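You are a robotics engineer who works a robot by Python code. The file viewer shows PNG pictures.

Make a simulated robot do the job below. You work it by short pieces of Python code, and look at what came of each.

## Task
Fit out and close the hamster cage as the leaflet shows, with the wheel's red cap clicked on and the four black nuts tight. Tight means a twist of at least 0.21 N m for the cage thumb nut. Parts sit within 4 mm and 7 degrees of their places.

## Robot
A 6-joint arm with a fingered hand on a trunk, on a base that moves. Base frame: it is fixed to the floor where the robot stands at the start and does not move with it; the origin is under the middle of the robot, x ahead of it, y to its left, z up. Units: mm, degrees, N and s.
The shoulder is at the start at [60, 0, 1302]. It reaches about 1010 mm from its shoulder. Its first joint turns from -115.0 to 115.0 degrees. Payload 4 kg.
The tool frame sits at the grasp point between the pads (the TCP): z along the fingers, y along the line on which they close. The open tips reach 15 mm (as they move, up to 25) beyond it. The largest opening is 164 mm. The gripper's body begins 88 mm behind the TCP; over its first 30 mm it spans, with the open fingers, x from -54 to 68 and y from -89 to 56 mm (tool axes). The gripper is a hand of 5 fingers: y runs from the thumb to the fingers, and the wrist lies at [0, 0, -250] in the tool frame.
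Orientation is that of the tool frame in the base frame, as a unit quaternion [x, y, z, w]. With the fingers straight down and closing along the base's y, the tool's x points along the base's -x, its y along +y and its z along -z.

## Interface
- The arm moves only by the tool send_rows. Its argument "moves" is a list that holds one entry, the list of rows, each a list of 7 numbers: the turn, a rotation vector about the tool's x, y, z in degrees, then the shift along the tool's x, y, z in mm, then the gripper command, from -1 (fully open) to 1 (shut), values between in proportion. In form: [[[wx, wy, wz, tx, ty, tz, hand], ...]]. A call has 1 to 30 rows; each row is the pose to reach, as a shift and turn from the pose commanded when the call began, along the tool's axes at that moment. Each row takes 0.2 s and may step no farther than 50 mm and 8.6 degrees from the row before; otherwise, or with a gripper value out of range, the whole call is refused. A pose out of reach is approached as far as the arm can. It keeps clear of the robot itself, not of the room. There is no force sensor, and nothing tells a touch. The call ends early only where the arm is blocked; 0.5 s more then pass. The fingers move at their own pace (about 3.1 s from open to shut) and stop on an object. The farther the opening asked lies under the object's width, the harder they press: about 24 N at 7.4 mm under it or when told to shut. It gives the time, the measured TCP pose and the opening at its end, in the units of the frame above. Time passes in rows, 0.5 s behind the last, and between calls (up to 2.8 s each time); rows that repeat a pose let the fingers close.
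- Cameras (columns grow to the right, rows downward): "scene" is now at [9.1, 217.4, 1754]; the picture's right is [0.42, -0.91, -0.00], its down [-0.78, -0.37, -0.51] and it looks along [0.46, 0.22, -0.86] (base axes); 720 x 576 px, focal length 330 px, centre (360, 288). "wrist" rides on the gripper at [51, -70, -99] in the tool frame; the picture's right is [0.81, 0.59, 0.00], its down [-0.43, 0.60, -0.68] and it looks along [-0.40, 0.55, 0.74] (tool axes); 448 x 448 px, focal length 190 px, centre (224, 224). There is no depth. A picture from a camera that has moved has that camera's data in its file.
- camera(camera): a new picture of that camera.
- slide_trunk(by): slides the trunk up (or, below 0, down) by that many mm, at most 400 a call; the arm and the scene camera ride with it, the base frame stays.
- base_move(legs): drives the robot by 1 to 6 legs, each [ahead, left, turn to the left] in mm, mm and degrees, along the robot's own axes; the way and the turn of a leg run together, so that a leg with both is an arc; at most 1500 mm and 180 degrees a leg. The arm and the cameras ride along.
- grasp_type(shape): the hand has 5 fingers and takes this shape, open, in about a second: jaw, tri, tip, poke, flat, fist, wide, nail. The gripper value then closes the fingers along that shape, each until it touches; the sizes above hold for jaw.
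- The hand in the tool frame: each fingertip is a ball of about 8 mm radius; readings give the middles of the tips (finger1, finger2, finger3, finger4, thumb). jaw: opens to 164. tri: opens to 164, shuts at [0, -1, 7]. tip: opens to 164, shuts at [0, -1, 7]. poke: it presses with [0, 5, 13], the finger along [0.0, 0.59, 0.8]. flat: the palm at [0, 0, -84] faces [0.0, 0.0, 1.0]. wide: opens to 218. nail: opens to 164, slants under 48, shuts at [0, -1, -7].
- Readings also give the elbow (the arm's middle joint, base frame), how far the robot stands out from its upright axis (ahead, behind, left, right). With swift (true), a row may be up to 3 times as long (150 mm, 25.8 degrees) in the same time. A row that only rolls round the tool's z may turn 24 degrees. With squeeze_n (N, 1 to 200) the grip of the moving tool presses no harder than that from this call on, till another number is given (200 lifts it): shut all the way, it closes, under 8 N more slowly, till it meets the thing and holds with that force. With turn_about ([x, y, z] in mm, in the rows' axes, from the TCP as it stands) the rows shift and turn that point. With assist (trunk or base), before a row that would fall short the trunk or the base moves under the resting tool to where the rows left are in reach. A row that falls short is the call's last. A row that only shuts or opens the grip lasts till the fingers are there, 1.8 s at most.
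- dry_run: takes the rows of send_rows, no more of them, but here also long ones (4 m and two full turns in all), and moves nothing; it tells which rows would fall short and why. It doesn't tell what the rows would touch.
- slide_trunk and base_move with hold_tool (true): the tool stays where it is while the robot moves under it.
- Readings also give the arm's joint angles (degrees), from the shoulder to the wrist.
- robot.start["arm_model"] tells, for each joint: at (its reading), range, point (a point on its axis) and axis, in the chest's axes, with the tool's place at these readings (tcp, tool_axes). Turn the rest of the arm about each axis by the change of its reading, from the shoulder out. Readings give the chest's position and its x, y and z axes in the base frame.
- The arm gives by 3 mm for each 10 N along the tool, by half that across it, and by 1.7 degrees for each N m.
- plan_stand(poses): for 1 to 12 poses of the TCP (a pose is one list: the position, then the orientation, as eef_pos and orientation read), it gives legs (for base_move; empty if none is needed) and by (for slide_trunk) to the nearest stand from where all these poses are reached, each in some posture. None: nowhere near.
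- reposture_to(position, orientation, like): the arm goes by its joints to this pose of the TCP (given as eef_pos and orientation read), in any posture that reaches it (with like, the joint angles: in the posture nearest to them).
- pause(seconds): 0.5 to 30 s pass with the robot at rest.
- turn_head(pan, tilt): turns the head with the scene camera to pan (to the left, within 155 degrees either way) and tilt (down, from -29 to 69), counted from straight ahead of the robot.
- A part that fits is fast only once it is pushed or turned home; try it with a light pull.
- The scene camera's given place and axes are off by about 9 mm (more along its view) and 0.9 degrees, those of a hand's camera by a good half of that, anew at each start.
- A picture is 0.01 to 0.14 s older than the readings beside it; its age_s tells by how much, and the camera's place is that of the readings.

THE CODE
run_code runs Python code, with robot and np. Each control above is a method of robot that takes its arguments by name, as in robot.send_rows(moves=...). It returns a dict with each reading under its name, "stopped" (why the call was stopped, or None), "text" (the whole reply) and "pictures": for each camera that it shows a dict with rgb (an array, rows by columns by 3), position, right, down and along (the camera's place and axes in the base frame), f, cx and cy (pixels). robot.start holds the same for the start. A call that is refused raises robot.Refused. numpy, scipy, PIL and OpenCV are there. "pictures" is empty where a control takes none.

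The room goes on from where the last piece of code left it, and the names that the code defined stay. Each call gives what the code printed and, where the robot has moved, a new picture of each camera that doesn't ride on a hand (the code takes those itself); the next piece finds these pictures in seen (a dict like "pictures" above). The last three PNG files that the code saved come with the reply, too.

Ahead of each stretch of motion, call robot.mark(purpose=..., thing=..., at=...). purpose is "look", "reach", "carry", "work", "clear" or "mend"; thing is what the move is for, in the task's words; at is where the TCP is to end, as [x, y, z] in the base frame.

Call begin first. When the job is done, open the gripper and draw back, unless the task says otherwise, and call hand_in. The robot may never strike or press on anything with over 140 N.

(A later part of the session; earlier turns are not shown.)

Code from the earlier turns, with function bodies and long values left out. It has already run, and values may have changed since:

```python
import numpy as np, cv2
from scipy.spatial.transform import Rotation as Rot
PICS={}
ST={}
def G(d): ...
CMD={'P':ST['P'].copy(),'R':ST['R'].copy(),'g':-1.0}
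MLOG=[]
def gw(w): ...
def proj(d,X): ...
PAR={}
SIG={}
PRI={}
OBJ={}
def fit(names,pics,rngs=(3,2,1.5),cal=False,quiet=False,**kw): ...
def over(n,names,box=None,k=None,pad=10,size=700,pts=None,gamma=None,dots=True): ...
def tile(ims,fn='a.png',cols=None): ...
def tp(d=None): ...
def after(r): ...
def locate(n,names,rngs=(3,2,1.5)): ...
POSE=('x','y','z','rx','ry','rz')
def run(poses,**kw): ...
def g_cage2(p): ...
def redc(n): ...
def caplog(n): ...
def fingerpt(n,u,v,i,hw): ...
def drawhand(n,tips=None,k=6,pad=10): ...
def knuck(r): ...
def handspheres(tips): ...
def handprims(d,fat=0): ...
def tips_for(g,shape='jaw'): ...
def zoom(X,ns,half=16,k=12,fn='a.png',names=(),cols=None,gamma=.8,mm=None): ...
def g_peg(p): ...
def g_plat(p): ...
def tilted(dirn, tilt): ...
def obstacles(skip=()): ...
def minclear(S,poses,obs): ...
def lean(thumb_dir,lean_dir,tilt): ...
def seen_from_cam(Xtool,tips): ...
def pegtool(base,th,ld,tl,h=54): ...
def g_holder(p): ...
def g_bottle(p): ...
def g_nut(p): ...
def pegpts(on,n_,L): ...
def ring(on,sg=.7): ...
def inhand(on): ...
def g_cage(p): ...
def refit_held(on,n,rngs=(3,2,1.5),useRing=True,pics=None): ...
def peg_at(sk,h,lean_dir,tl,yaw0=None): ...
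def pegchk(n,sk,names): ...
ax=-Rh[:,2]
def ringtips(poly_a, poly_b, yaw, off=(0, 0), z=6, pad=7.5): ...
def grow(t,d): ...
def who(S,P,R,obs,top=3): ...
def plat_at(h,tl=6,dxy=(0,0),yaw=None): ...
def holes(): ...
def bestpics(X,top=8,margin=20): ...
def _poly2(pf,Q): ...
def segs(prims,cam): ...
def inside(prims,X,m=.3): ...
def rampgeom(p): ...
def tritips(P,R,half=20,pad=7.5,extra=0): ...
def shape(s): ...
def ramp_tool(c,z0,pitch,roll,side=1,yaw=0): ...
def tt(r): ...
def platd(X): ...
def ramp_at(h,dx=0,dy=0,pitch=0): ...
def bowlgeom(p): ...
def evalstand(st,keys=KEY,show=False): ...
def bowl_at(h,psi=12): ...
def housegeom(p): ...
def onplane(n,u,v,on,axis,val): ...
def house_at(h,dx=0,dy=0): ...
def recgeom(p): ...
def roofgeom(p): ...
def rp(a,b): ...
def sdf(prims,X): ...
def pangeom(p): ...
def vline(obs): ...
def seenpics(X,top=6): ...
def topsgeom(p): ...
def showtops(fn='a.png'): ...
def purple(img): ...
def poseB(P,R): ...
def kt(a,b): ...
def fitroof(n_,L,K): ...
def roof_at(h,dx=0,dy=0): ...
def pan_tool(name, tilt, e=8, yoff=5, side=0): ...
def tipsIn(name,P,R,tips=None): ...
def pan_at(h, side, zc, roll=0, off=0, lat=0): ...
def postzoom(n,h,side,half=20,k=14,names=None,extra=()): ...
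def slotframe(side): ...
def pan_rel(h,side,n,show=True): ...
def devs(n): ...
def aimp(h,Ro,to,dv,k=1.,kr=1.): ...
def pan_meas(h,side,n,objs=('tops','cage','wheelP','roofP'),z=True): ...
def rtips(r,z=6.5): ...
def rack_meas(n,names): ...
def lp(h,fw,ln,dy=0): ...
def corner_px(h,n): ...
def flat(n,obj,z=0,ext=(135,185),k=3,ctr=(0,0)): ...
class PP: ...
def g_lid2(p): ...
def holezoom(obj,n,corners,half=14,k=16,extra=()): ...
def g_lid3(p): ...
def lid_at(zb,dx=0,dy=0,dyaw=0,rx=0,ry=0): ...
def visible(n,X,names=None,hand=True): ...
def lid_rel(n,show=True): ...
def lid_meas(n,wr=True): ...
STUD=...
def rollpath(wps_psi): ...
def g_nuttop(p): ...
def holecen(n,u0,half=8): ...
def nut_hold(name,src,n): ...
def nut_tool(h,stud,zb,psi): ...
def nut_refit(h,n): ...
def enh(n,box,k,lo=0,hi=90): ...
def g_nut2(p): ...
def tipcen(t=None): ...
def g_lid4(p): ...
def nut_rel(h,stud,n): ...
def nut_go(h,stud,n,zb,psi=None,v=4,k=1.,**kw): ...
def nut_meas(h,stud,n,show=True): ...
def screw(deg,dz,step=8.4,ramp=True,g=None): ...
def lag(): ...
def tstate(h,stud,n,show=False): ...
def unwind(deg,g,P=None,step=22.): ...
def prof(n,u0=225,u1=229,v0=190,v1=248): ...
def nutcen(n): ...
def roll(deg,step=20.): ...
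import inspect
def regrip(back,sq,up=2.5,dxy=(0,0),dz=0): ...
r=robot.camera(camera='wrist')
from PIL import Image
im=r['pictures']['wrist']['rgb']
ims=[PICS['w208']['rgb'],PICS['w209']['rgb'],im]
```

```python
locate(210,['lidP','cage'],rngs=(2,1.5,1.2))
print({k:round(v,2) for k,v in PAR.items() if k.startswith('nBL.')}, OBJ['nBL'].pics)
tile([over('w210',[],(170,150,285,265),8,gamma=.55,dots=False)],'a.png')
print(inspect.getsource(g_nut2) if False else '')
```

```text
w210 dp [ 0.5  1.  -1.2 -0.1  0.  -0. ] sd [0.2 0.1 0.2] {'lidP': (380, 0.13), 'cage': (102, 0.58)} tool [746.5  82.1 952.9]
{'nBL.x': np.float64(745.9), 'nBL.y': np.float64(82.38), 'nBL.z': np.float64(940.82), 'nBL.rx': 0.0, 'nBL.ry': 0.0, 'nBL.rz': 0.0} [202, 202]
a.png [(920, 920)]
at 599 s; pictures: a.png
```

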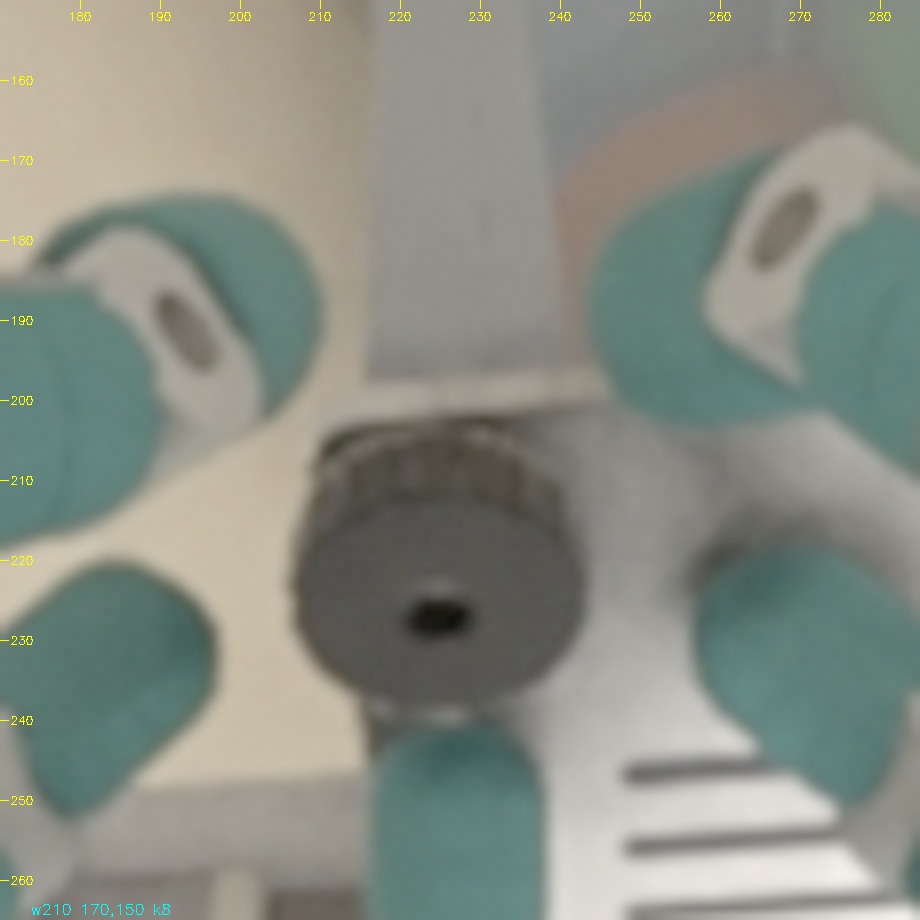

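```python
def nut_static(name,n,stud,z0=938.,fixxy=False):
    o=OBJ[name];o.pics=[n,n]
    PAR[name+'.x'],PAR[name+'.y'],PAR[name+'.z']=STUD[stud][0],STUD[stud][1],z0
    for k in 'xyz':
        if name+'.'+k in PRI: PRI[name+'.'+k]=PAR[name+'.'+k]
    fit([name],['w%d'%n],(2.5,2,1.5,1.2),only=POSE,quiet=True)
    print('static nut',[round(PAR[name+'.'+k],2) for k in 'xyz'],'stud',STUD[stud],[SIG[name+'.'+k] for k in 'xyz'])
nut_static('nBL',210,'BL')
tile([over('w210',['nBL'],(190,190,260,250),12,gamma=.55,dots=True)],'a.png')
```

```text
static nut [np.float64(746.16), np.float64(83.05), np.float64(937.32)] stud [746.1  82.8 947.9] [0.3, 0.3, 2]
a.png [(840, 720)]
at 599 s; pictures: a.png
```

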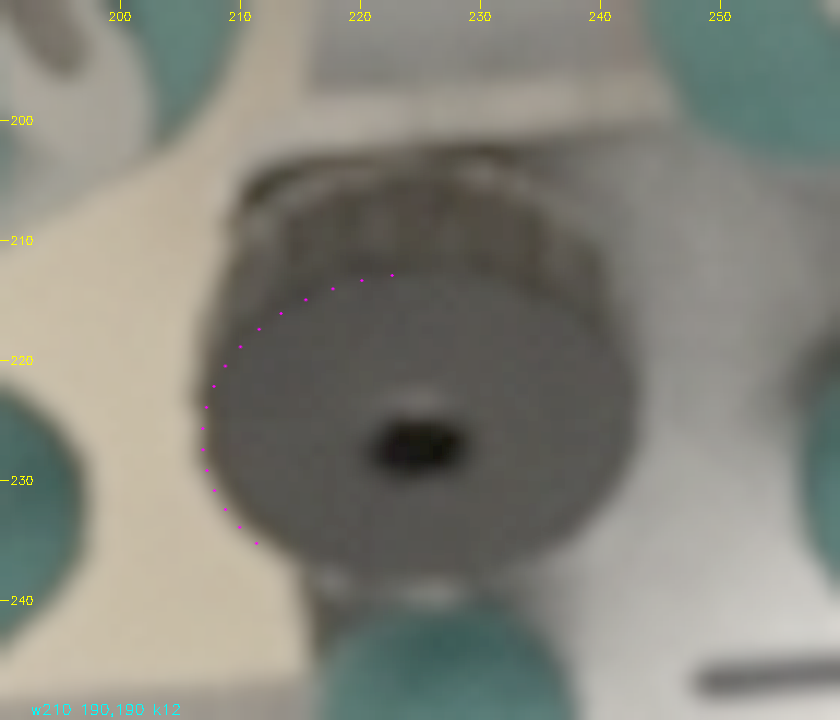

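```python
def backclose(back,sq,Pc,gopen=None):
    g=CMD['g'] if gopen is None else gw(gopen)
    Pu=CMD['P'].copy()
    pl=unwind(back,g);R1=pl[-1][1]
    pl[-1]=(Pu*.5+Pc*.5,R1,gw(44))
    pl+=[(Pc,R1,gw(37)),(Pc,R1,gw(30)),(Pc,R1,gw(24)),(Pc,R1,gw(18))]
    n=run(pl,squeeze_n=sq)
    print('w',ST['w'],'tips',tipcen(),'z',ST['tips'][:,2].round(1))
    return n
n=backclose(330,12,np.array([746.7,82.7,952.]));tstate('hn0','BL',n,True)
```

```text
pic 211 t 603.4 stopped None P [746.1  83.2 951.5] err [-0.6  0.5 -0.5] rot err [ 0.1  0.1 -0.1] w 35.8 q [ -18.4   39.6    0.   102.1    0.4   38.2 -164. ] chest [ 178.5  -83.4 1249.3]
w 35.8 tips (array([-0.2, -0.8]), np.float64(19.80029557705017)) z [3.6 2.9 2.6 4.4 4.2]
hole px [226.6 228.9] in tool [np.float64(0.11), np.float64(-0.14), np.float64(13.02)]
w211 dp [ 0.4  0.7 -1.1  0.   0.1 -0. ] sd [0.2 0.1 0.1] {'lidP': (340, 0.19), 'cage': (102, 0.56)} tool [746.4  83.9 950.4]
nut z 937.3 xy off [0.5 1. ] | tool z 950.4 cmd 952.0 | yaw err -0.12 -0.16 | lag [-0.2 -1.7 -0.5  2.4  1.1] mean 0.2 | tips z 3.5 r 19.8 J7 -164.0
a.png [(875, 875)]
at 603 s; pictures: scene, a.png
```

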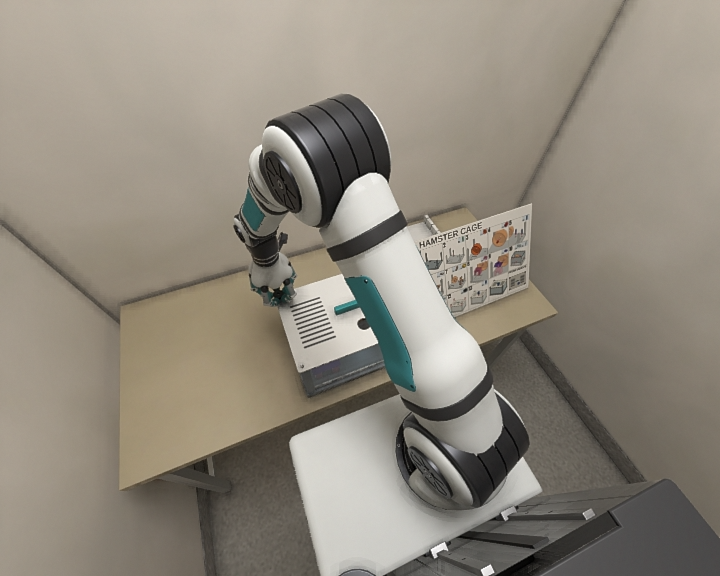

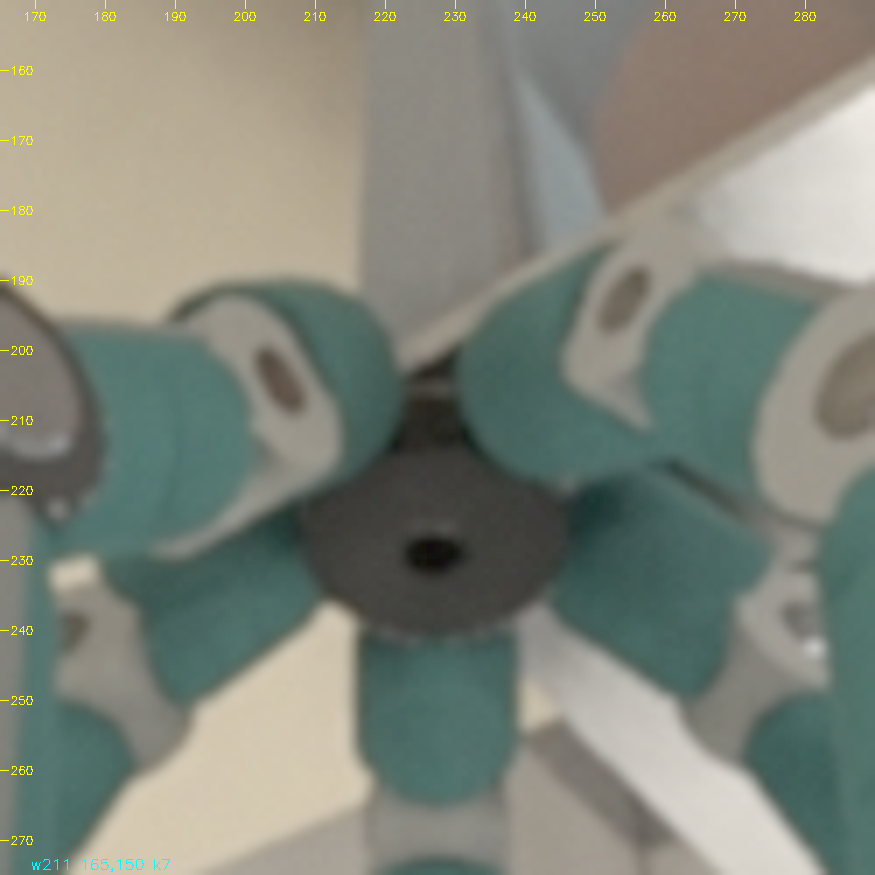

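```python
n=run(roll(120,15));tstate('hn0','BL',n,True)
```

```text
pic 212 t 605.6 stopped None P [746.9  84.4 951.4] err [ 0.2  1.7 -0.6] rot err [0.1 0.2 0. ] w 35.1 q [-18.4  39.6   0.  102.    0.2  38.3 -43.9] chest [ 178.9  -83.2 1249.3]
hole px [226.5 229.3] in tool [np.float64(0.05), np.float64(-0.24), np.float64(12.61)]
w212 dp [ 1.5  0.   0.6 -0.  -0.   0. ] sd [0.1 0.6 0.3] {'lidP': (88, 0.23)} tool [748.4  84.4 952.1]
nut z 939.4 xy off [2.1 1.5] | tool z 952.1 cmd 952.0 | yaw err 0.00 0.03 | lag [ 0.8  1.7 -0.7  2.4  1.1] mean 1.1 | tips z 3.8 r 19.7 J7 -43.9
a.png [(875, 875)]
at 606 s; pictures: scene, a.png
```

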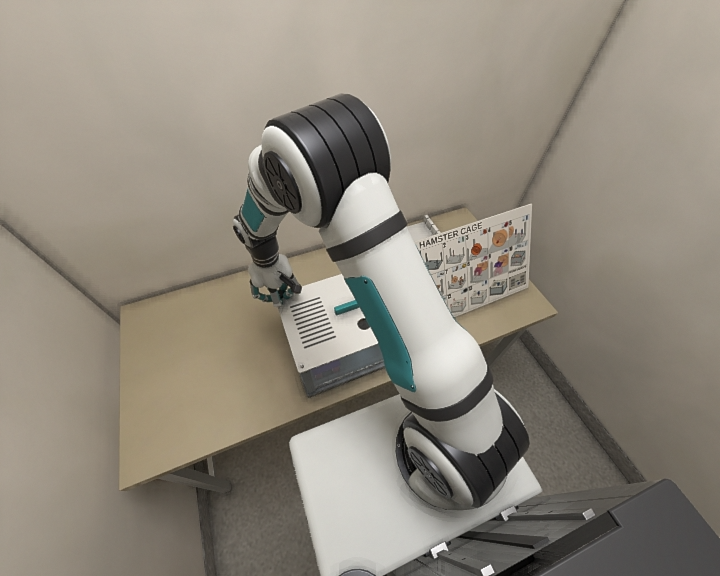

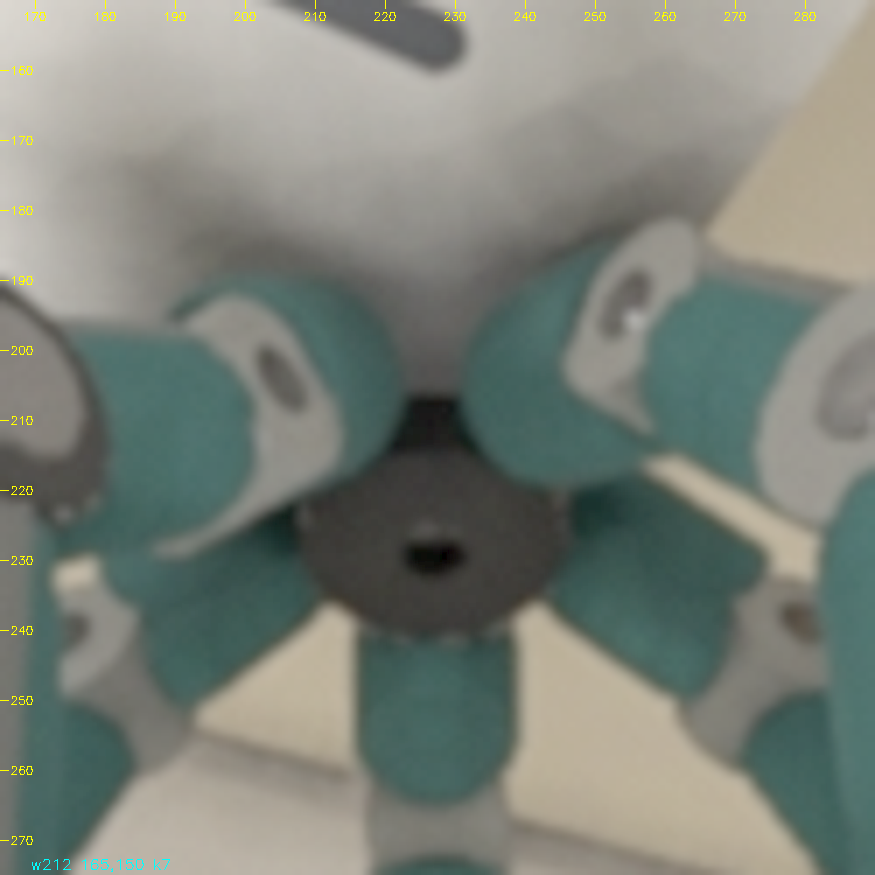

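```python
def ncrop(n,box=(200,198,254,250),k=11,lo=10,hi=75):
    im=PICS['w%d'%n]['rgb'][box[1]:box[3],box[0]:box[2]].astype(float)
    im=np.clip((im-lo)/(hi-lo),0,1)**.8*255
    I=Image.fromarray(im.astype(np.uint8)).resize(((box[2]-box[0])*k,(box[3]-box[1])*k),Image.BICUBIC)
    from PIL import ImageDraw
    ImageDraw.Draw(I).text((4,4),'w%d'%n,fill=(255,255,0));return np.array(I)
rows=[np.hstack([ncrop(i,lo=0,hi=60) for i in ii]) for ii in ([203,204,205],[206,207,208],[210,211,212])]
Image.fromarray(np.vstack(rows)).save('a.png')
```

```text
at 606 s; pictures: a.png
```

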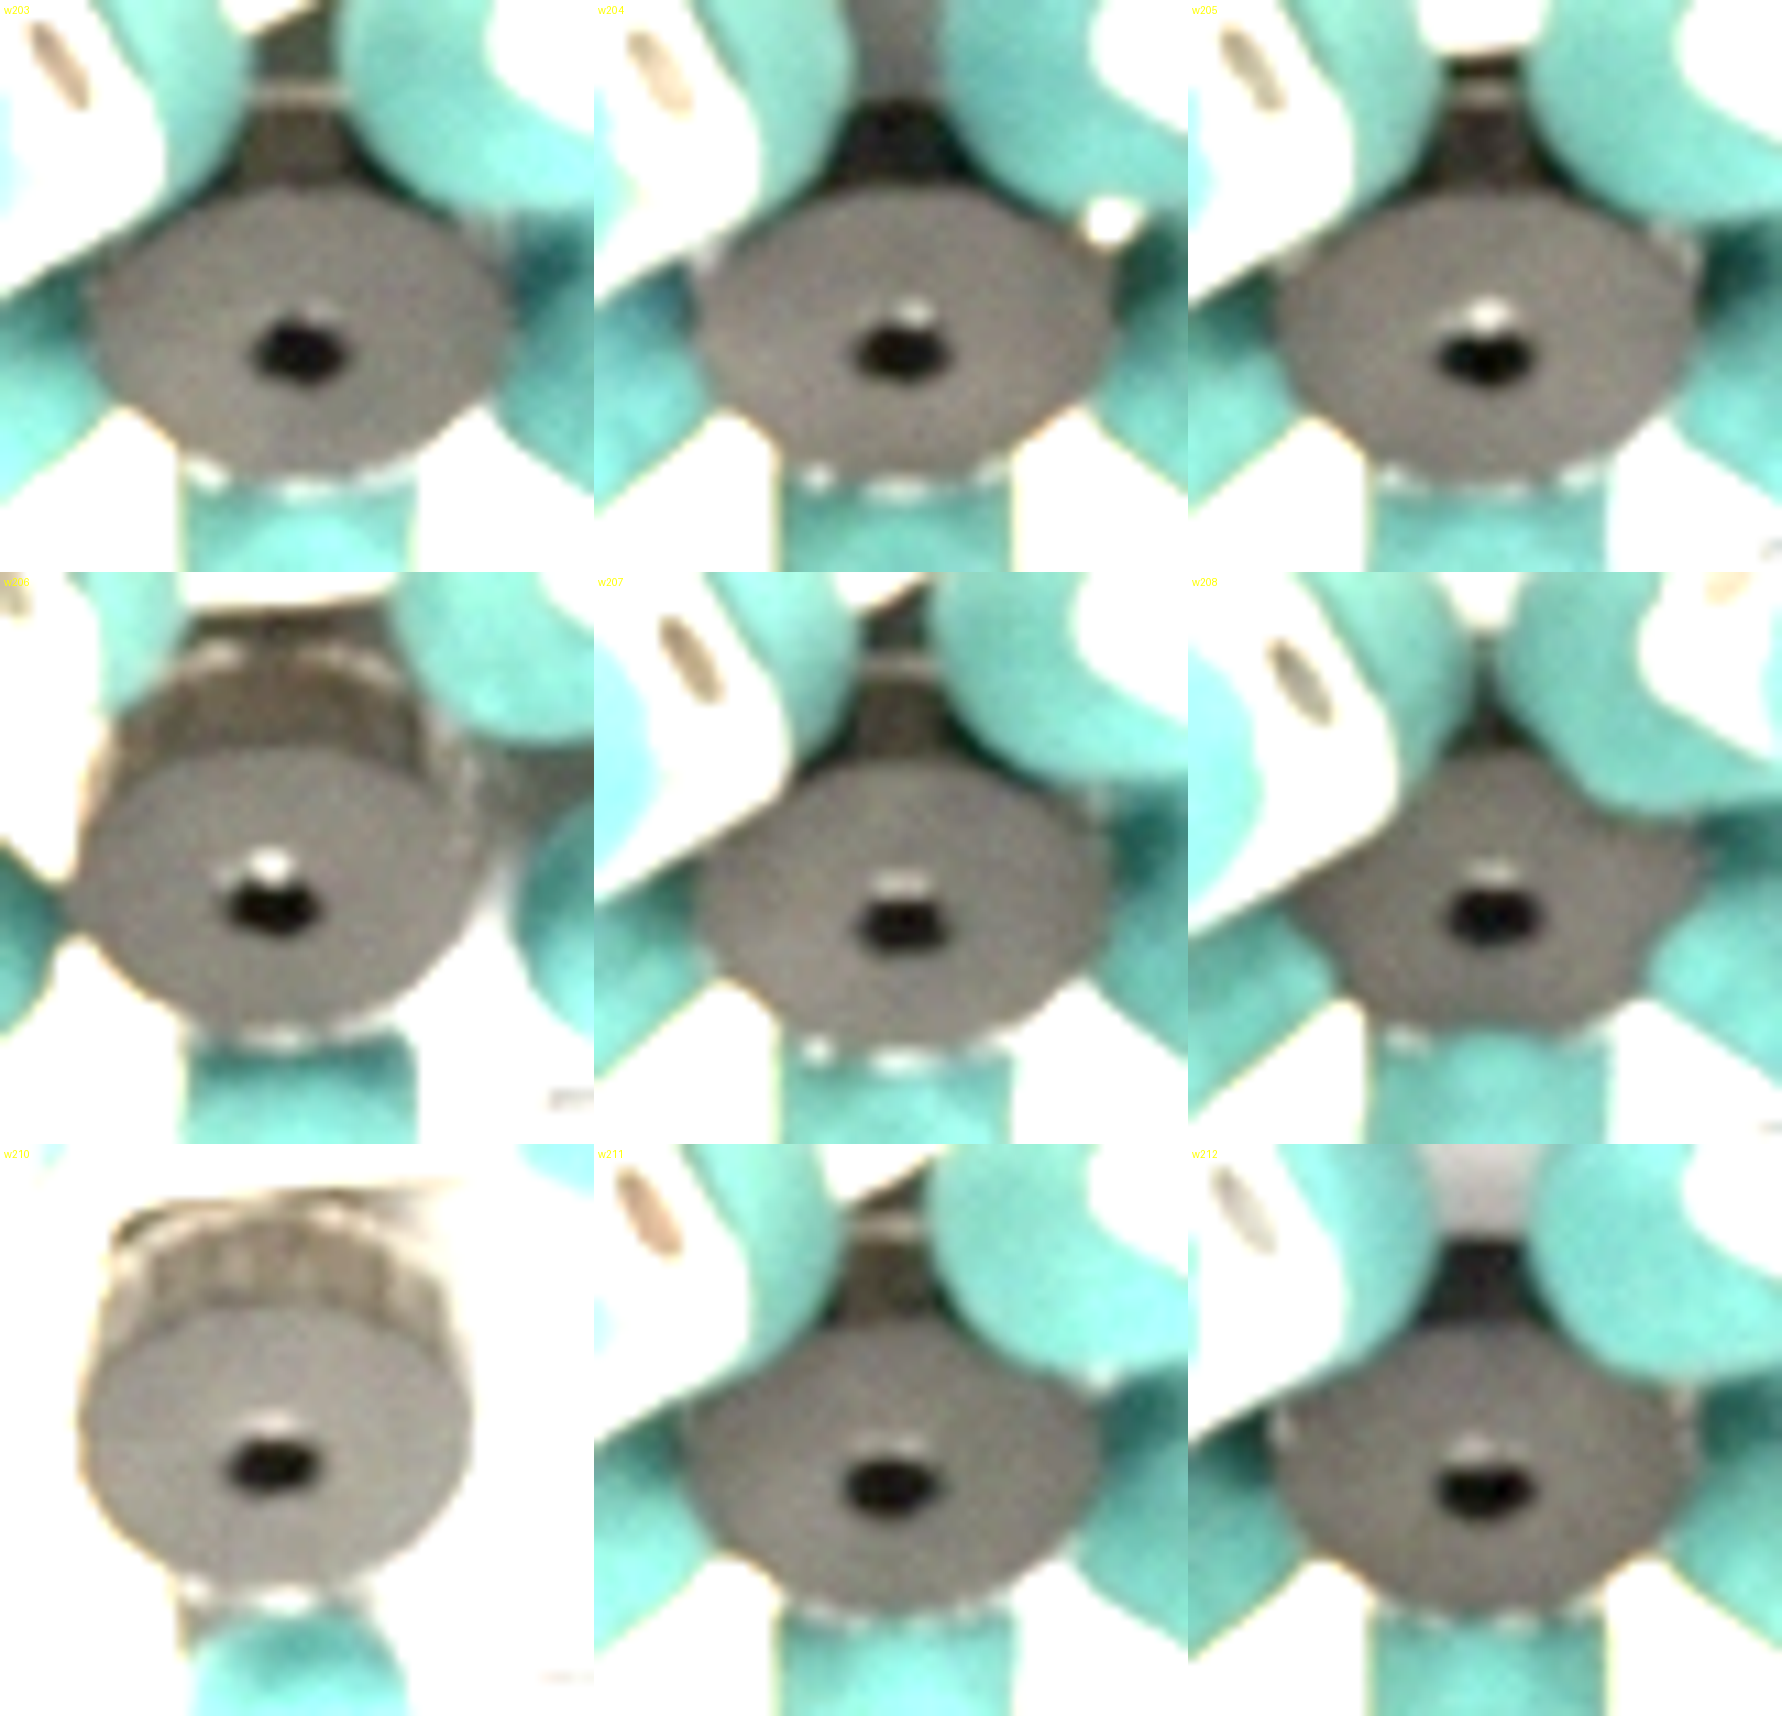

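```python
n=run(roll(207,15));tstate('hn0','BL',n,True)
```

```text
pic 213 t 608.9 stopped None P [746.   83.6 951.2] err [-0.7  0.9 -0.8] rot err [-0.3  0.1 -0.2] w 35.0 q [-18.5  39.8   0.  101.8  -0.1  38.5 163.5] chest [ 178.2  -83.3 1249.3]
hole px [226.4 228.9] in tool [np.float64(0.01), np.float64(-0.3), np.float64(12.95)]
w213 dp [-0.9  0.3  0.6  0.  -0.   0. ] sd [0.2 0.2 0.2] {'lidP': (271, 0.37), 'cage': (95, 0.43)} tool [745.1  83.9 951.7]
nut z 938.8 xy off [-0.7  1.3] | tool z 951.7 cmd 952.0 | yaw err -0.16 -0.15 | lag [-0.4  0.2  0.7  2.4  1.1] mean 0.8 | tips z 3.7 r 19.6 J7 163.5
a.png [(875, 875)]
at 609 s; pictures: scene, a.png
```

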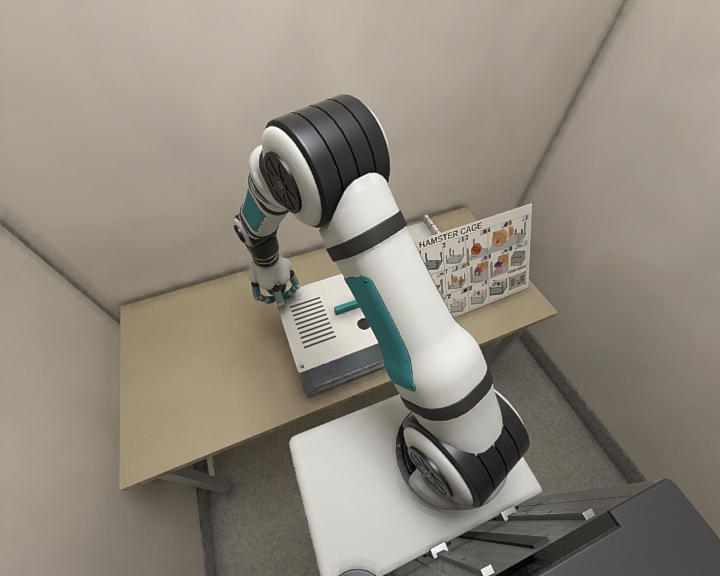

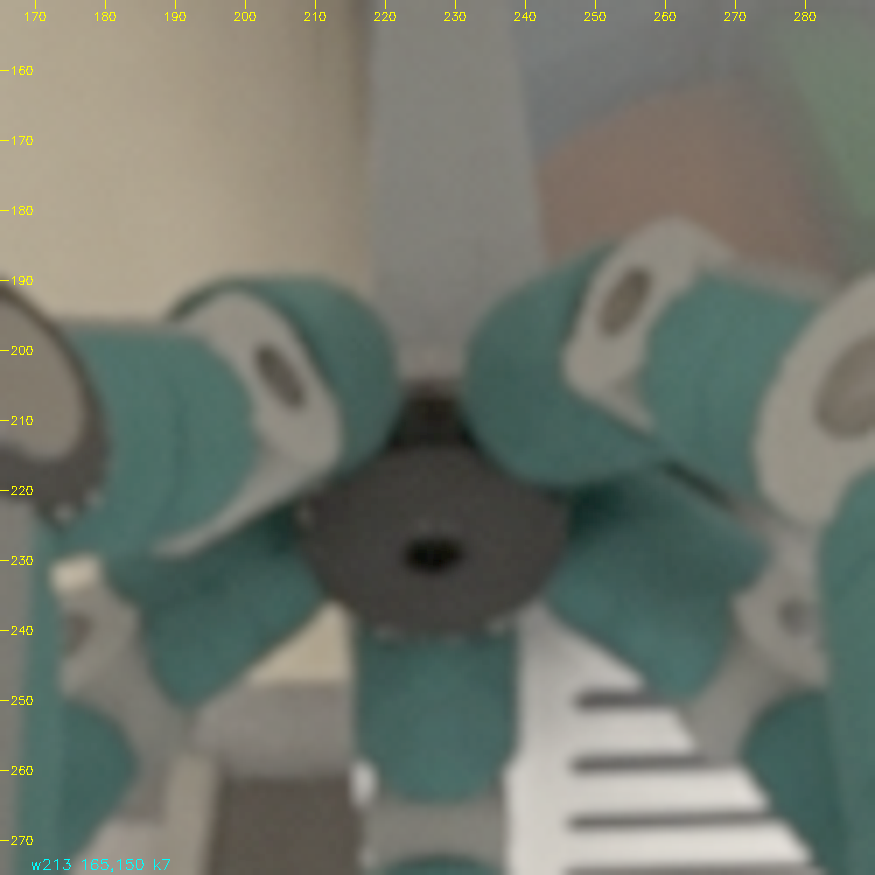

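```python
print(MLOG[-1])
for m in MLOG[-20:]:
    print(np.round(m,2) if not isinstance(m,(tuple,list,dict)) else m)
print(PICS['w213'].keys())
```

```text
[  52.2  -70.1 -100.6  -41.2  -13.3   34.4]
[ 52.5 -69.  -99.  -41.2 -13.6  34.1]
[  51.6  -69.5 -100.6  -41.1  -13.4   34.3]
[ 51.4 -68.6 -99.  -41.2 -13.3  34.3]
[ 52.4 -69.9 -99.4 -41.1 -13.4  34.1]
[  49.9  -68.9 -100.3  -41.   -13.5   34.2]
[ 52.1 -70.3 -99.6 -41.3 -13.3  34.1]
[ 52.5 -69.1 -99.1 -41.1 -13.2  34.3]
[  50.3  -70.  -100.   -41.1  -13.4   34.1]
[ 51.1 -69.8 -99.4 -41.2 -13.5  34.2]
[  52.7  -69.3 -100.1  -41.1  -13.6   34.4]
[ 51.4 -72.  -99.8 -41.2 -13.5  34.3]
[  51.3  -69.8 -100.7  -41.1  -13.3   34.3]
[  51.3  -68.7 -100.2  -41.1  -13.4   34.3]
[  51.5  -69.3 -100.1  -41.1  -13.4   34.3]
[ 52.2 -69.  -99.7 -41.1 -13.5  34.5]
[ 51.8 -69.4 -99.1 -41.2 -13.4  34.2]
[ 51.7 -68.7 -99.2 -41.1 -13.2  34.3]
[ 52.4 -68.1 -99.1 -41.2 -13.4  34.5]
[ 51.7 -69.7 -99.5 -41.2 -13.4  34.3]
[  52.2  -70.1 -100.7  -41.2  -13.3   34.4]
dict_keys(['rgb', 'f', 'cx', 'cy', 'cam', 'p0', 'R0', 'P', 'R', 'tips', 'chest', 'q', 'head', 'xyh', 'cmdP', 'cmdR', 'name', 'P0', 'Rt', 'Peef', 'Pcam', 'fl'])
at 609 s; pictures: none, as the robot has not moved
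```

```python
for i in range(195,214):
    p=PICS['w%d'%i]
    Pe=p['Peef'];e=np.degrees(Rot.from_matrix(p['Rt']@p['cmdR'].T).as_rotvec())
    try: hc=holecen(i)
    except Exception as ex: hc=None
    print(i,'cmd',p['cmdP'].round(1),'err',(Pe-p['cmdP']).round(1),'rot',e.round(2),'J7',p['q'][6],'r %.1f'%tipcen(p['tips'])[1],'tz %.1f'%p['tips'][:,2].mean(),'hole',None if hc is None else np.round(hc,1))
```

```text
195 cmd [747.1  84.5 958.2] err [-0.1  0.5  0.4] rot [-0.3 -0.1 -0.2] J7 -161.2 r 20.7 tz 5.1 hole None
196 cmd [747.1  83.7 954.2] err [-0.1 -0.2  1.9] rot [-0.2  0.  -0.2] J7 -161.4 r 20.5 tz 5.2 hole None
197 cmd [747.1  83.7 953.2] err [1.1 0.6 1.4] rot [-0.3  0.1  0.1] J7 -51.4 r 19.6 tz 4.0 hole None
198 cmd [747.1  83.7 952. ] err [0.1 0.1 1.3] rot [-0.2  0.1  0.1] J7 58.5 r 19.6 tz 4.0 hole None
199 cmd [747.1  83.7 951.4] err [-0.7 -0.5  2.1] rot [-0.  -0.1 -0. ] J7 166.1 r 19.6 tz 4.0 hole None
200 cmd [747.1  83.7 956.4] err [-0.9  0.5 -1.5] rot [-0.  -0.1 -0.1] J7 166.0 r 19.8 tz 4.1 hole None
201 cmd [747.1  83.7 954.6] err [-0.5 -0.9 -1.1] rot [ 0.1 -0.2  0. ] J7 166.0 r 29.3 tz 6.3 hole None
202 cmd [747.1  83.7 954.6] err [-0.1  0.7  0. ] rot [-0.   0.1  0.3] J7 -164.1 r 30.2 tz 6.6 hole None
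203 cmd [746.7  82.7 953.4] err [-1.4  1.8 -1. ] rot [-0. -0.  0.] J7 -163.9 r 19.2 tz 4.9 hole None
204 cmd [746.7  82.7 952.8] err [ 1.2 -0.8 -1.2] rot [ 0.  -0.2  0.1] J7 1.2 r 19.6 tz 4.8 hole None
205 cmd [746.7  82.7 952. ] err [ 0.2  0.9 -0.8] rot [-0.1 -0.2 -0.1] J7 166.3 r 19.5 tz 4.9 hole None
206 cmd [746.7  82.7 954.5] err [ 0.2 -1.3 -1.2] rot [-0.  -0.2 -0. ] J7 166.1 r 27.1 tz 5.7 hole None
207 cmd [746.7  82.7 952. ] err [ 0.9  2.1 -0.3] rot [-0.1 -0.1  0.1] J7 -164.0 r 19.3 tz 6.3 hole None
208 cmd [746.7  82.7 952. ] err [-0.3  2.6 -1.6] rot [-0.2  0.  -0.2] J7 166.3 r 16.3 tz 4.9 hole None
209 cmd [746.7  82.7 954.5] err [-0.5 -1.1 -0.3] rot [-0.2  0.2  0.2] J7 166.1 r 22.5 tz 4.8 hole None
210 cmd [746.7  82.7 954.5] err [-0.4 -0.7 -0.3] rot [-0.4  0.2  0.2] J7 166.0 r 32.7 tz 6.2 hole None
211 cmd [746.7  82.7 952. ] err [ 0.2  1.3 -0.4] rot [ 0.1  0.1 -0.1] J7 -164.0 r 19.8 tz 3.5 hole None
212 cmd [746.7  82.7 952. ] err [ 0.6  1.3 -0.7] rot [0.1 0.2 0. ] J7 -43.9 r 19.7 tz 3.8 hole None
213 cmd [746.7  82.7 952. ] err [-1.3  1.6 -1.5] rot [-0.3  0.1 -0.2] J7 163.5 r 19.6 tz 3.7 hole None
at 609 s; pictures: none, as the robot has not moved
```

```python
def letgo(up=2.5,g=50):
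    P0=CMD['P'].copy();R0=CMD['R'].copy();Pu=P0+[0,0,up]
    n=run([(P0,R0,gw(30)),(P0+[0,0,up*.5],R0,gw(41)),(Pu,R0,gw(g))]);print('tips',tipcen(),'w',ST['w']);return n
n=letgo()
locate(n,['lidP','cage'],rngs=(2,1.5,1.2));nut_static('nBL',n,'BL')
def ncrop(n,box=(200,192,254,246),k=11,lo=0,hi=110):
    im=PICS['w%d'%n]['rgb'][box[1]:box[3],box[0]:box[2]].astype(float)
    im=np.clip((im-lo)/(hi-lo),0,1)**.8*255
    I=Image.fromarray(im.astype(np.uint8)).resize(((box[2]-box[0])*k,(box[3]-box[1])*k),Image.BICUBIC)
    from PIL import ImageDraw
    ImageDraw.Draw(I).text((4,4),'w%d'%n,fill=(255,0,0));return np.array(I)
Image.fromarray(np.vstack([np.hstack([ncrop(i,k=14,hi=130) for i in ii]) for ii in ([201,206],[210,n])])).save('a.png')
```

```text
pic 214 t 610.0 stopped None P [746.5  83.3 954.8] err [-0.2  0.6  0.3] rot err [-0.3  0.1  0. ] w 39.9 q [-18.5  39.3   0.  102.   -0.2  38.8 163.3] chest [ 178.6  -83.5 1249.3]
tips (array([ 0.1, -0.9]), np.float64(22.793176089974793)) w 39.9
w214 dp [-0.1 -0.5 -1.2 -0.1  0.  -0.1] sd [0.2 0.2 0.2] {'lidP': (399, 0.14), 'cage': (96, 0.57)} tool [746.4  82.8 953.6]
static nut [np.float64(746.15), np.float64(82.62), np.float64(935.94)] stud [746.1  82.8 947.9] [0.3, 0.3, 2]
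at 610 s; pictures: scene, a.png
```

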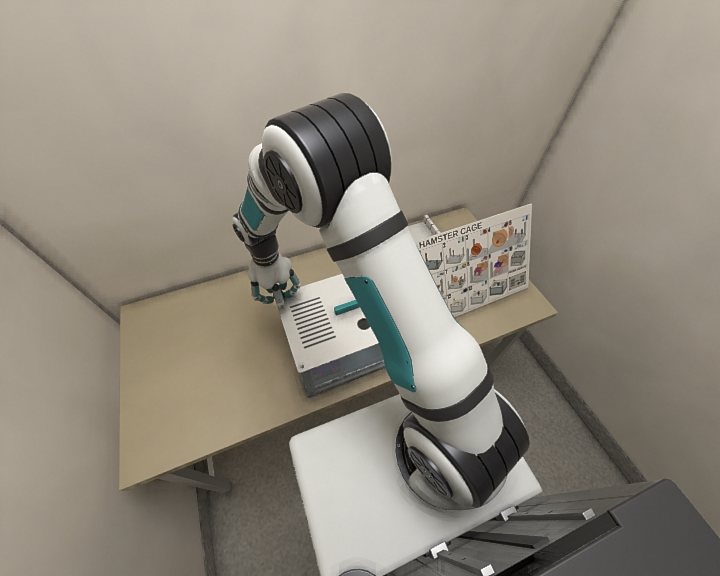

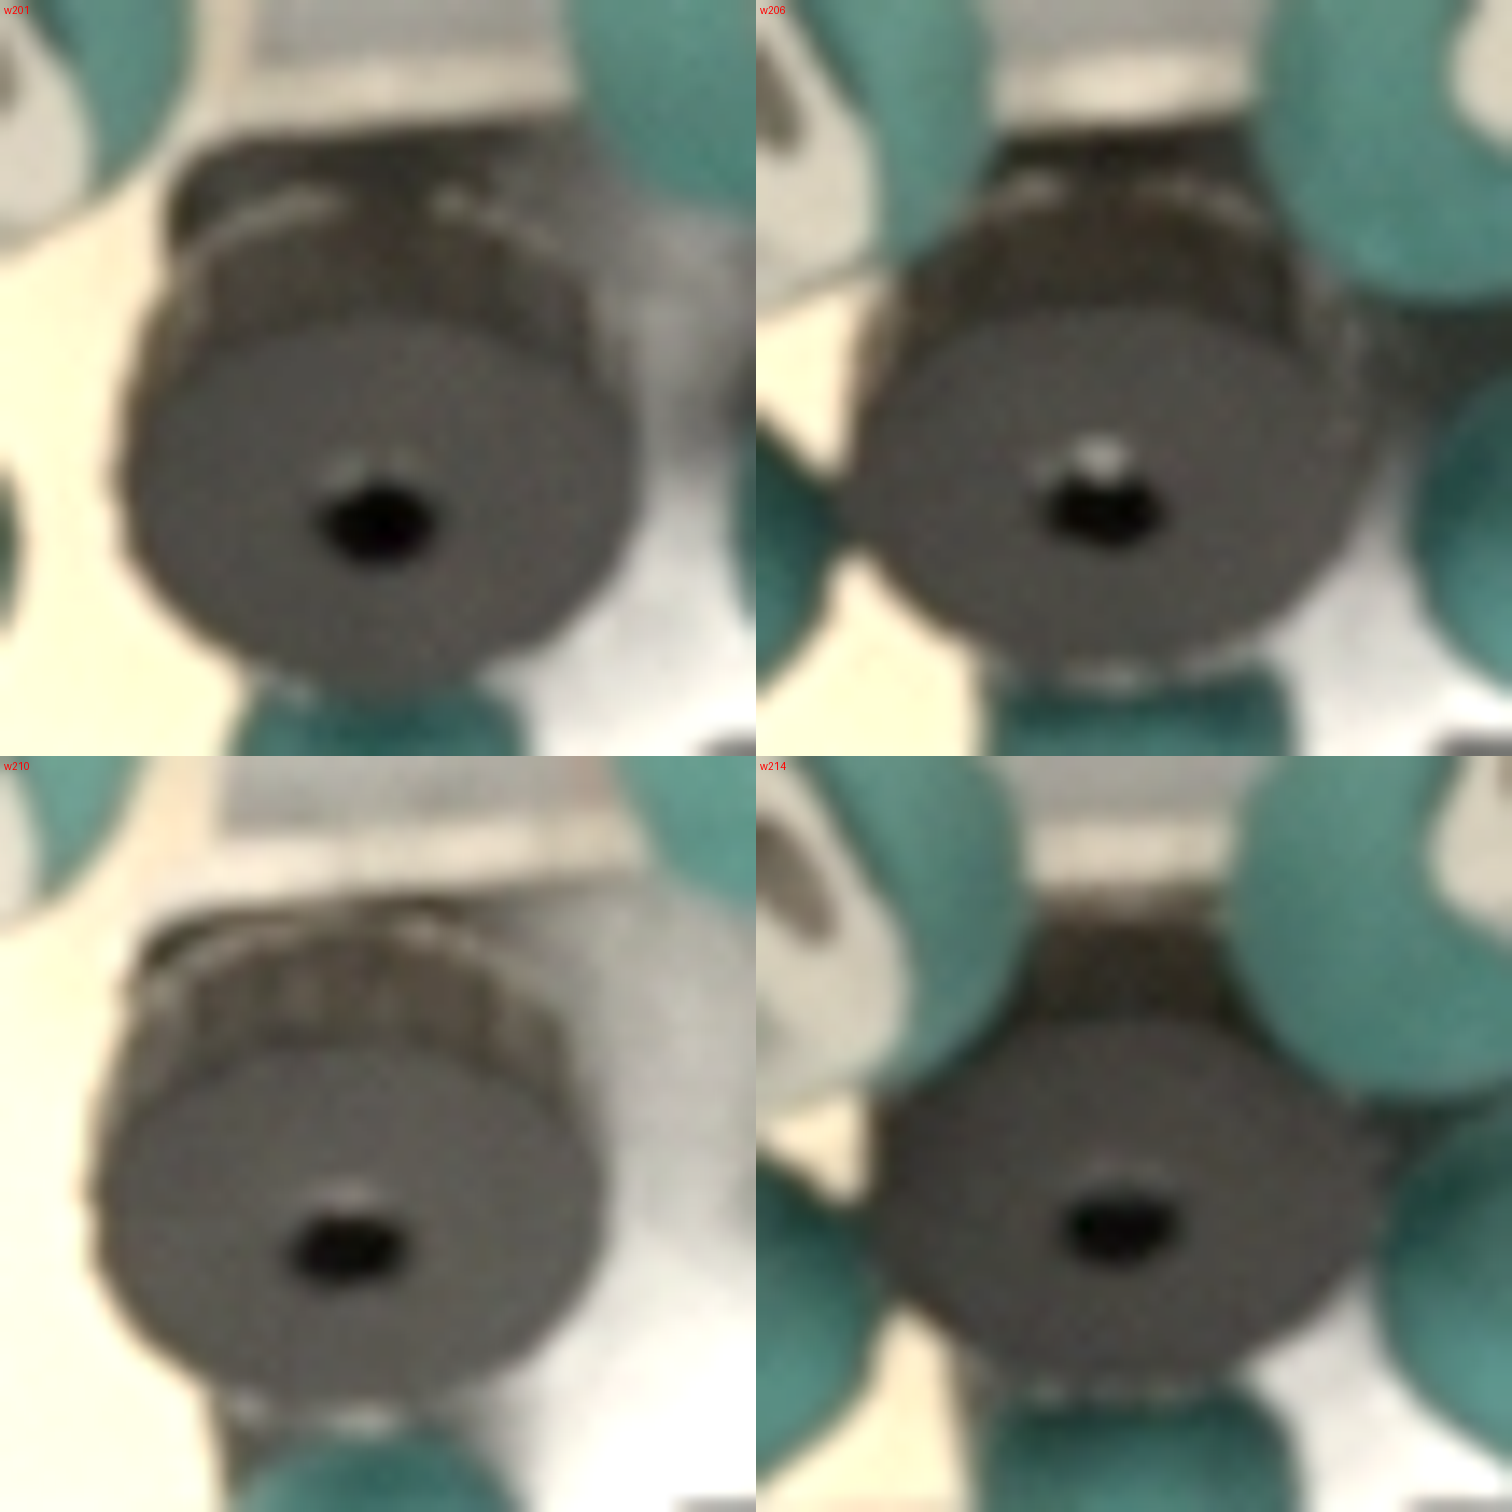

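```python
from scipy.ndimage import map_coordinates
import matplotlib
matplotlib.use('Agg');import matplotlib.pyplot as plt
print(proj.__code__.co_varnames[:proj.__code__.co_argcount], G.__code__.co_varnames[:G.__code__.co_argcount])
fig,ax=plt.subplots(2,1,figsize=(14,11))
for n in (201,206,210,214):
    locate(n,['lidP','cage'],rngs=(2,1.5,1.2))
    g=PICS['w%d'%n]['rgb'].astype(float).mean(2)
    zz=np.arange(915,985,.2)
    prof=0
    for dx in (-2,-1,0,1,2):
        X=np.c_[np.full_like(zz,STUD['BL'][0]+dx),np.full_like(zz,STUD['BL'][1]),zz]
        uv=np.array(proj(G('w%d'%n),X))
        if uv.shape[0]!=len(zz): uv=uv.T
        prof=prof+map_coordinates(g,[uv[:,1],uv[:,0]],order=3)/5
    ax[0].plot(zz,prof,label=str(n));ax[1].plot(zz,np.log(prof+3),label=str(n))
for a in ax:a.legend();a.grid();a.set_xticks(np.arange(915,985,2.5))
plt.tight_layout();plt.savefig('a.png')
```

```text
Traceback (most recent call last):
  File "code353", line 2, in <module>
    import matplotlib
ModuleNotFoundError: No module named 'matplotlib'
at 610 s; pictures: none, as the robot has not moved
```

```python
from PIL import ImageDraw
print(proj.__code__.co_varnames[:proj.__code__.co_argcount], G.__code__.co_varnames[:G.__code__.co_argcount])
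def axprof(n,stud,loc=True):
    if loc: locate(n,['lidP','cage'],rngs=(2,1.5,1.2))
    g=PICS['w%d'%n]['rgb'].astype(float).mean(2)
    zz=np.arange(915,985,.2);prof=0
    Pa,Ra=tp('w%d'%n);c=Ra@np.array([51,-70,0.]);c/=np.linalg.norm(c);s=np.cross([0,0,1],c)
    for dx in (-1.5,-.75,0,.75,1.5):
        X=np.c_[np.full_like(zz,STUD[stud][0]+dx*s[0]),np.full_like(zz,STUD[stud][1]+dx*s[1]),zz]
        uv=np.array(proj(G('w%d'%n),X))
        if uv.shape[0]!=len(zz): uv=uv.T
        prof=prof+map_coordinates(g,[uv[:,1],uv[:,0]],order=3)/5
    return zz,prof
def plotprof(ns,stud,loc=True):
    I=Image.new('RGB',(1500,900),'white');d=ImageDraw.Draw(I)
    X=lambda z:(z-915)*21+15
    for z in np.arange(915,985.1,2.5): d.line([(X(z),0),(X(z),880)],fill=(220,220,220));d.text((X(z)-12,885),'%.1f'%z,fill=0)
    for k,(n,c) in enumerate(zip(ns,['red','green','blue','black','orange','magenta','cyan'])):
        zz,p=axprof(n,stud if isinstance(stud,str) else stud[k],loc);y=870-np.sqrt(np.clip(p,0,None))*65
        d.line(list(zip(X(zz),y)),fill=c,width=2);d.text((1400,20+15*k),str(n),fill=c)
    I.save('a.png')
plotprof((201,206,210,214),'BL')
```

```text
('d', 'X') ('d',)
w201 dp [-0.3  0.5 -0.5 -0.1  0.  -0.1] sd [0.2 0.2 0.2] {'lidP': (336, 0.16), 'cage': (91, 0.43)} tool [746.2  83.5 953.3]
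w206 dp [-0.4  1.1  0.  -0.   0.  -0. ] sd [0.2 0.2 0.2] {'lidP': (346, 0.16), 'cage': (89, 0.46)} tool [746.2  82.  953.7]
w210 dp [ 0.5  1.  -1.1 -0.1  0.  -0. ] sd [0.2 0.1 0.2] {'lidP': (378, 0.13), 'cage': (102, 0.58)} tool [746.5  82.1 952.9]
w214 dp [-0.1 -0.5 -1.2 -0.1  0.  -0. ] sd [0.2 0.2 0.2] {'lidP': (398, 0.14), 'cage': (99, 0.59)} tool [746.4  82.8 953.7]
at 610 s; pictures: a.png
```

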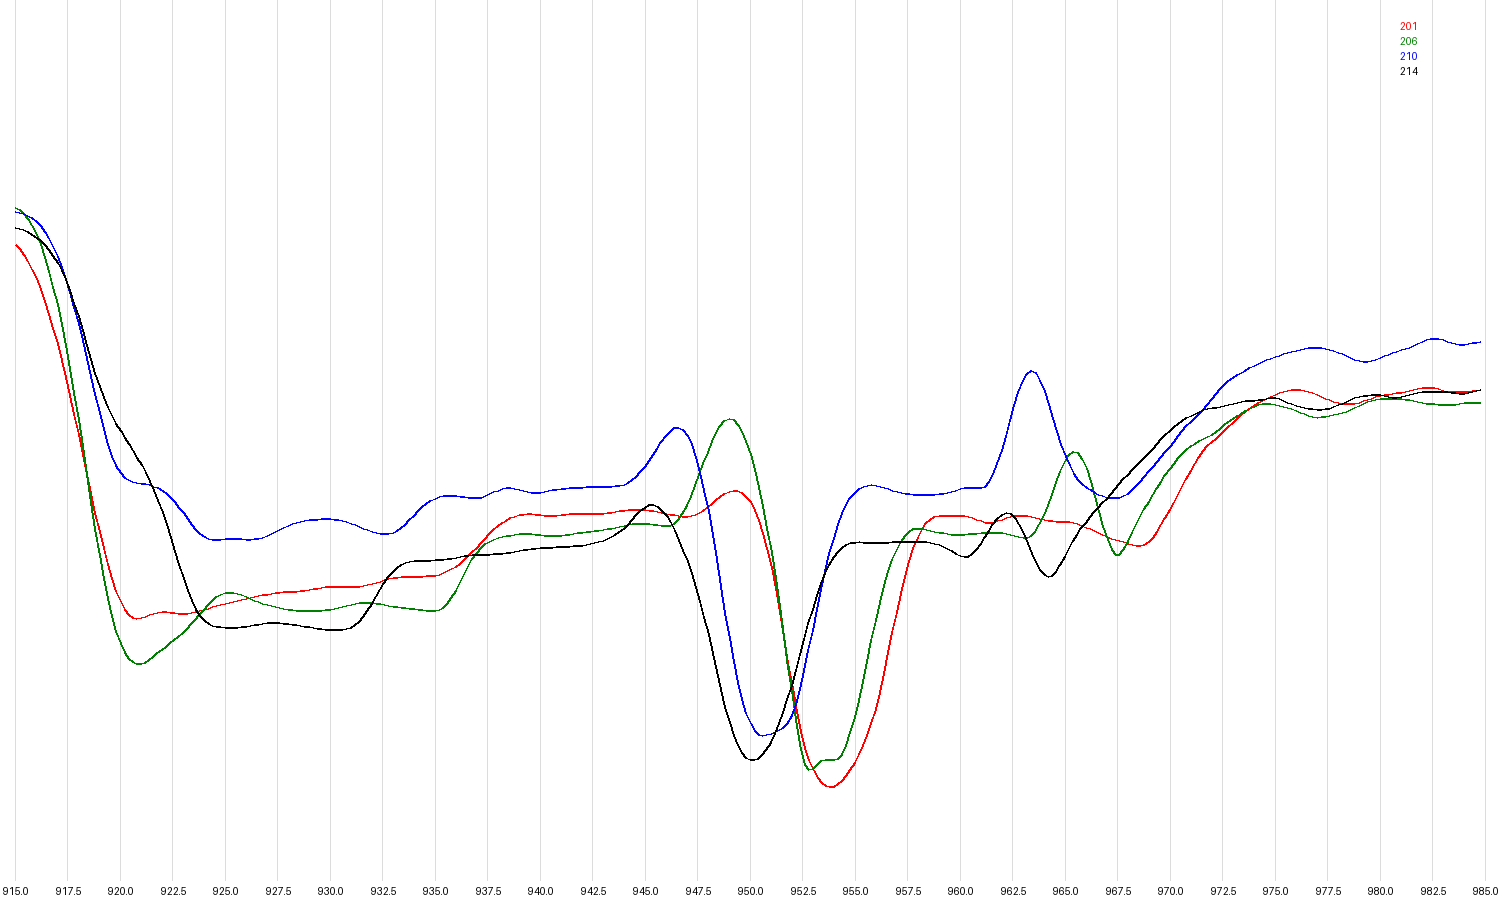

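```python
print({k:round(float(v),2) for k,v in PAR.items() if 'nut' in k.lower() and not any(k.endswith(s) for s in ('.rx','.ry','.rz'))})
print({k:round(float(v),2) for k,v in PAR.items() if k.startswith(('lid','L1P','L2P','S1P','S2P'))})
for i in range(183,196):
    p=PICS['w%d'%i];print(i,p['cmdP'].round(0),p['q'][6])
```

```text
{'nut0.x': 823.9, 'nut0.y': 40.47, 'nut0.h': 14.07, 'nut0.r': 13.82, 'nut0.hole': 3.0, 'nut1.x': 848.93, 'nut1.y': -32.69, 'nut1.hole': 3.0, 'nut2.x': 815.96, 'nut2.y': -263.22, 'nut2.hole': 3.0, 'nut3.x': 875.67, 'nut3.y': -321.6, 'nut3.hole': 3.0, 'nut0b.x': 859.6, 'nut0b.y': 30.03}
{'lid.x': 835.12, 'lid.y': 299.86, 'lid.z': 744.73, 'lid.rx': 0.0, 'lid.ry': 0.0, 'lid.rz': 0.81, 'lid.a': 119.23, 'lid.b': 169.19, 'lid.t': 4.0, 'S2P.x': 639.69, 'S2P.y': 81.25, 'S2P.z': 929.19, 'S2P.rx': 0.0, 'S2P.ry': 0.0, 'S2P.rz': 0.0, 'S1P.x': 644.14, 'S1P.y': -231.92, 'S1P.z': 928.89, 'S1P.rx': 0.0, 'S1P.ry': 0.0, 'S1P.rz': 0.0, 'L2P.x': 535.53, 'L2P.y': -76.85, 'L2P.z': 928.89, 'L2P.rx': 0.0, 'L2P.ry': 0.0, 'L2P.rz': 0.0, 'L1P.x': 748.3, 'L1P.y': -73.83, 'L1P.z': 928.89, 'L1P.rx': 0.0, 'L1P.ry': 0.0, 'L1P.rz': 0.0, 'lid2.x': 835.73, 'lid2.y': 299.58, 'lid2.z': 744.91, 'lid2.rx': 0.0, 'lid2.ry': 0.0, 'lid2.rz': 0.82, 'lid2.a': 119.23, 'lid2.b': 168.93, 'lid2.t': 4.0, 'lid2.pitch': 14.02, 'lid2.sw': 2.54, 'lid2.y0': 54.41, 'lid2.y1': 138.85, 'lid2.hw': 5.62, 'lid2.hl': 34.49, 'lid2.hh': 25.21, 'lid2.bx': -55.33, 'lid2.by': -25.04, 'lid2.br': 17.82, 'lid2.hx': 106.4, 'lid2.hy': 156.6, 'lid2.hr': 4.0, 'lid2.sz': -0.22, 'lidP.x': 642.39, 'lidP.y': -75.3, 'lidP.z': 936.86, 'lidP.rx': -0.01, 'lidP.ry': -0.0, 'lidP.rz': 0.01, 'lid2.x0': 1.29}
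183 [640. -73. 956.] 2.2
184 [824.  41. 792.] -162.8
185 [824.  39. 756.] -163.0
186 [824.  40. 754.] -163.0
187 [745.  83. 970.] -161.8
188 [857.  32. 790.] -164.5
189 [859.  31. 754.] -164.8
190 [859.  31. 754.] -164.7
191 [859.  31. 763.] -164.6
192 [859.  31. 785.] -164.6
193 [747.  83. 970.] -161.6
194 [747.  85. 964.] -161.4
195 [747.  85. 958.] -161.2
at 610 s; pictures: none, as the robot has not moved
```

```python
def cropat(pic,X,half=28,k=14,gamma=.55):
    uv=np.array(proj(G(pic),np.array([X]))).ravel();u,v=int(uv[0]),int(uv[1])
    return over(pic,[],(u-half,v-half,u+half,v+half),k,gamma=gamma,dots=False)
tile([cropat('w188',[859.6,30,747]),cropat('w184',[823.9,40.5,747]),cropat('w187',[746.1,82.8,941]),cropat('w192',[848.9,-32.7,747],20,19)],'a.png',2)
```

```text
a.png [(784, 784), (784, 784), (784, 784), (760, 760)]
at 610 s; pictures: a.png
```

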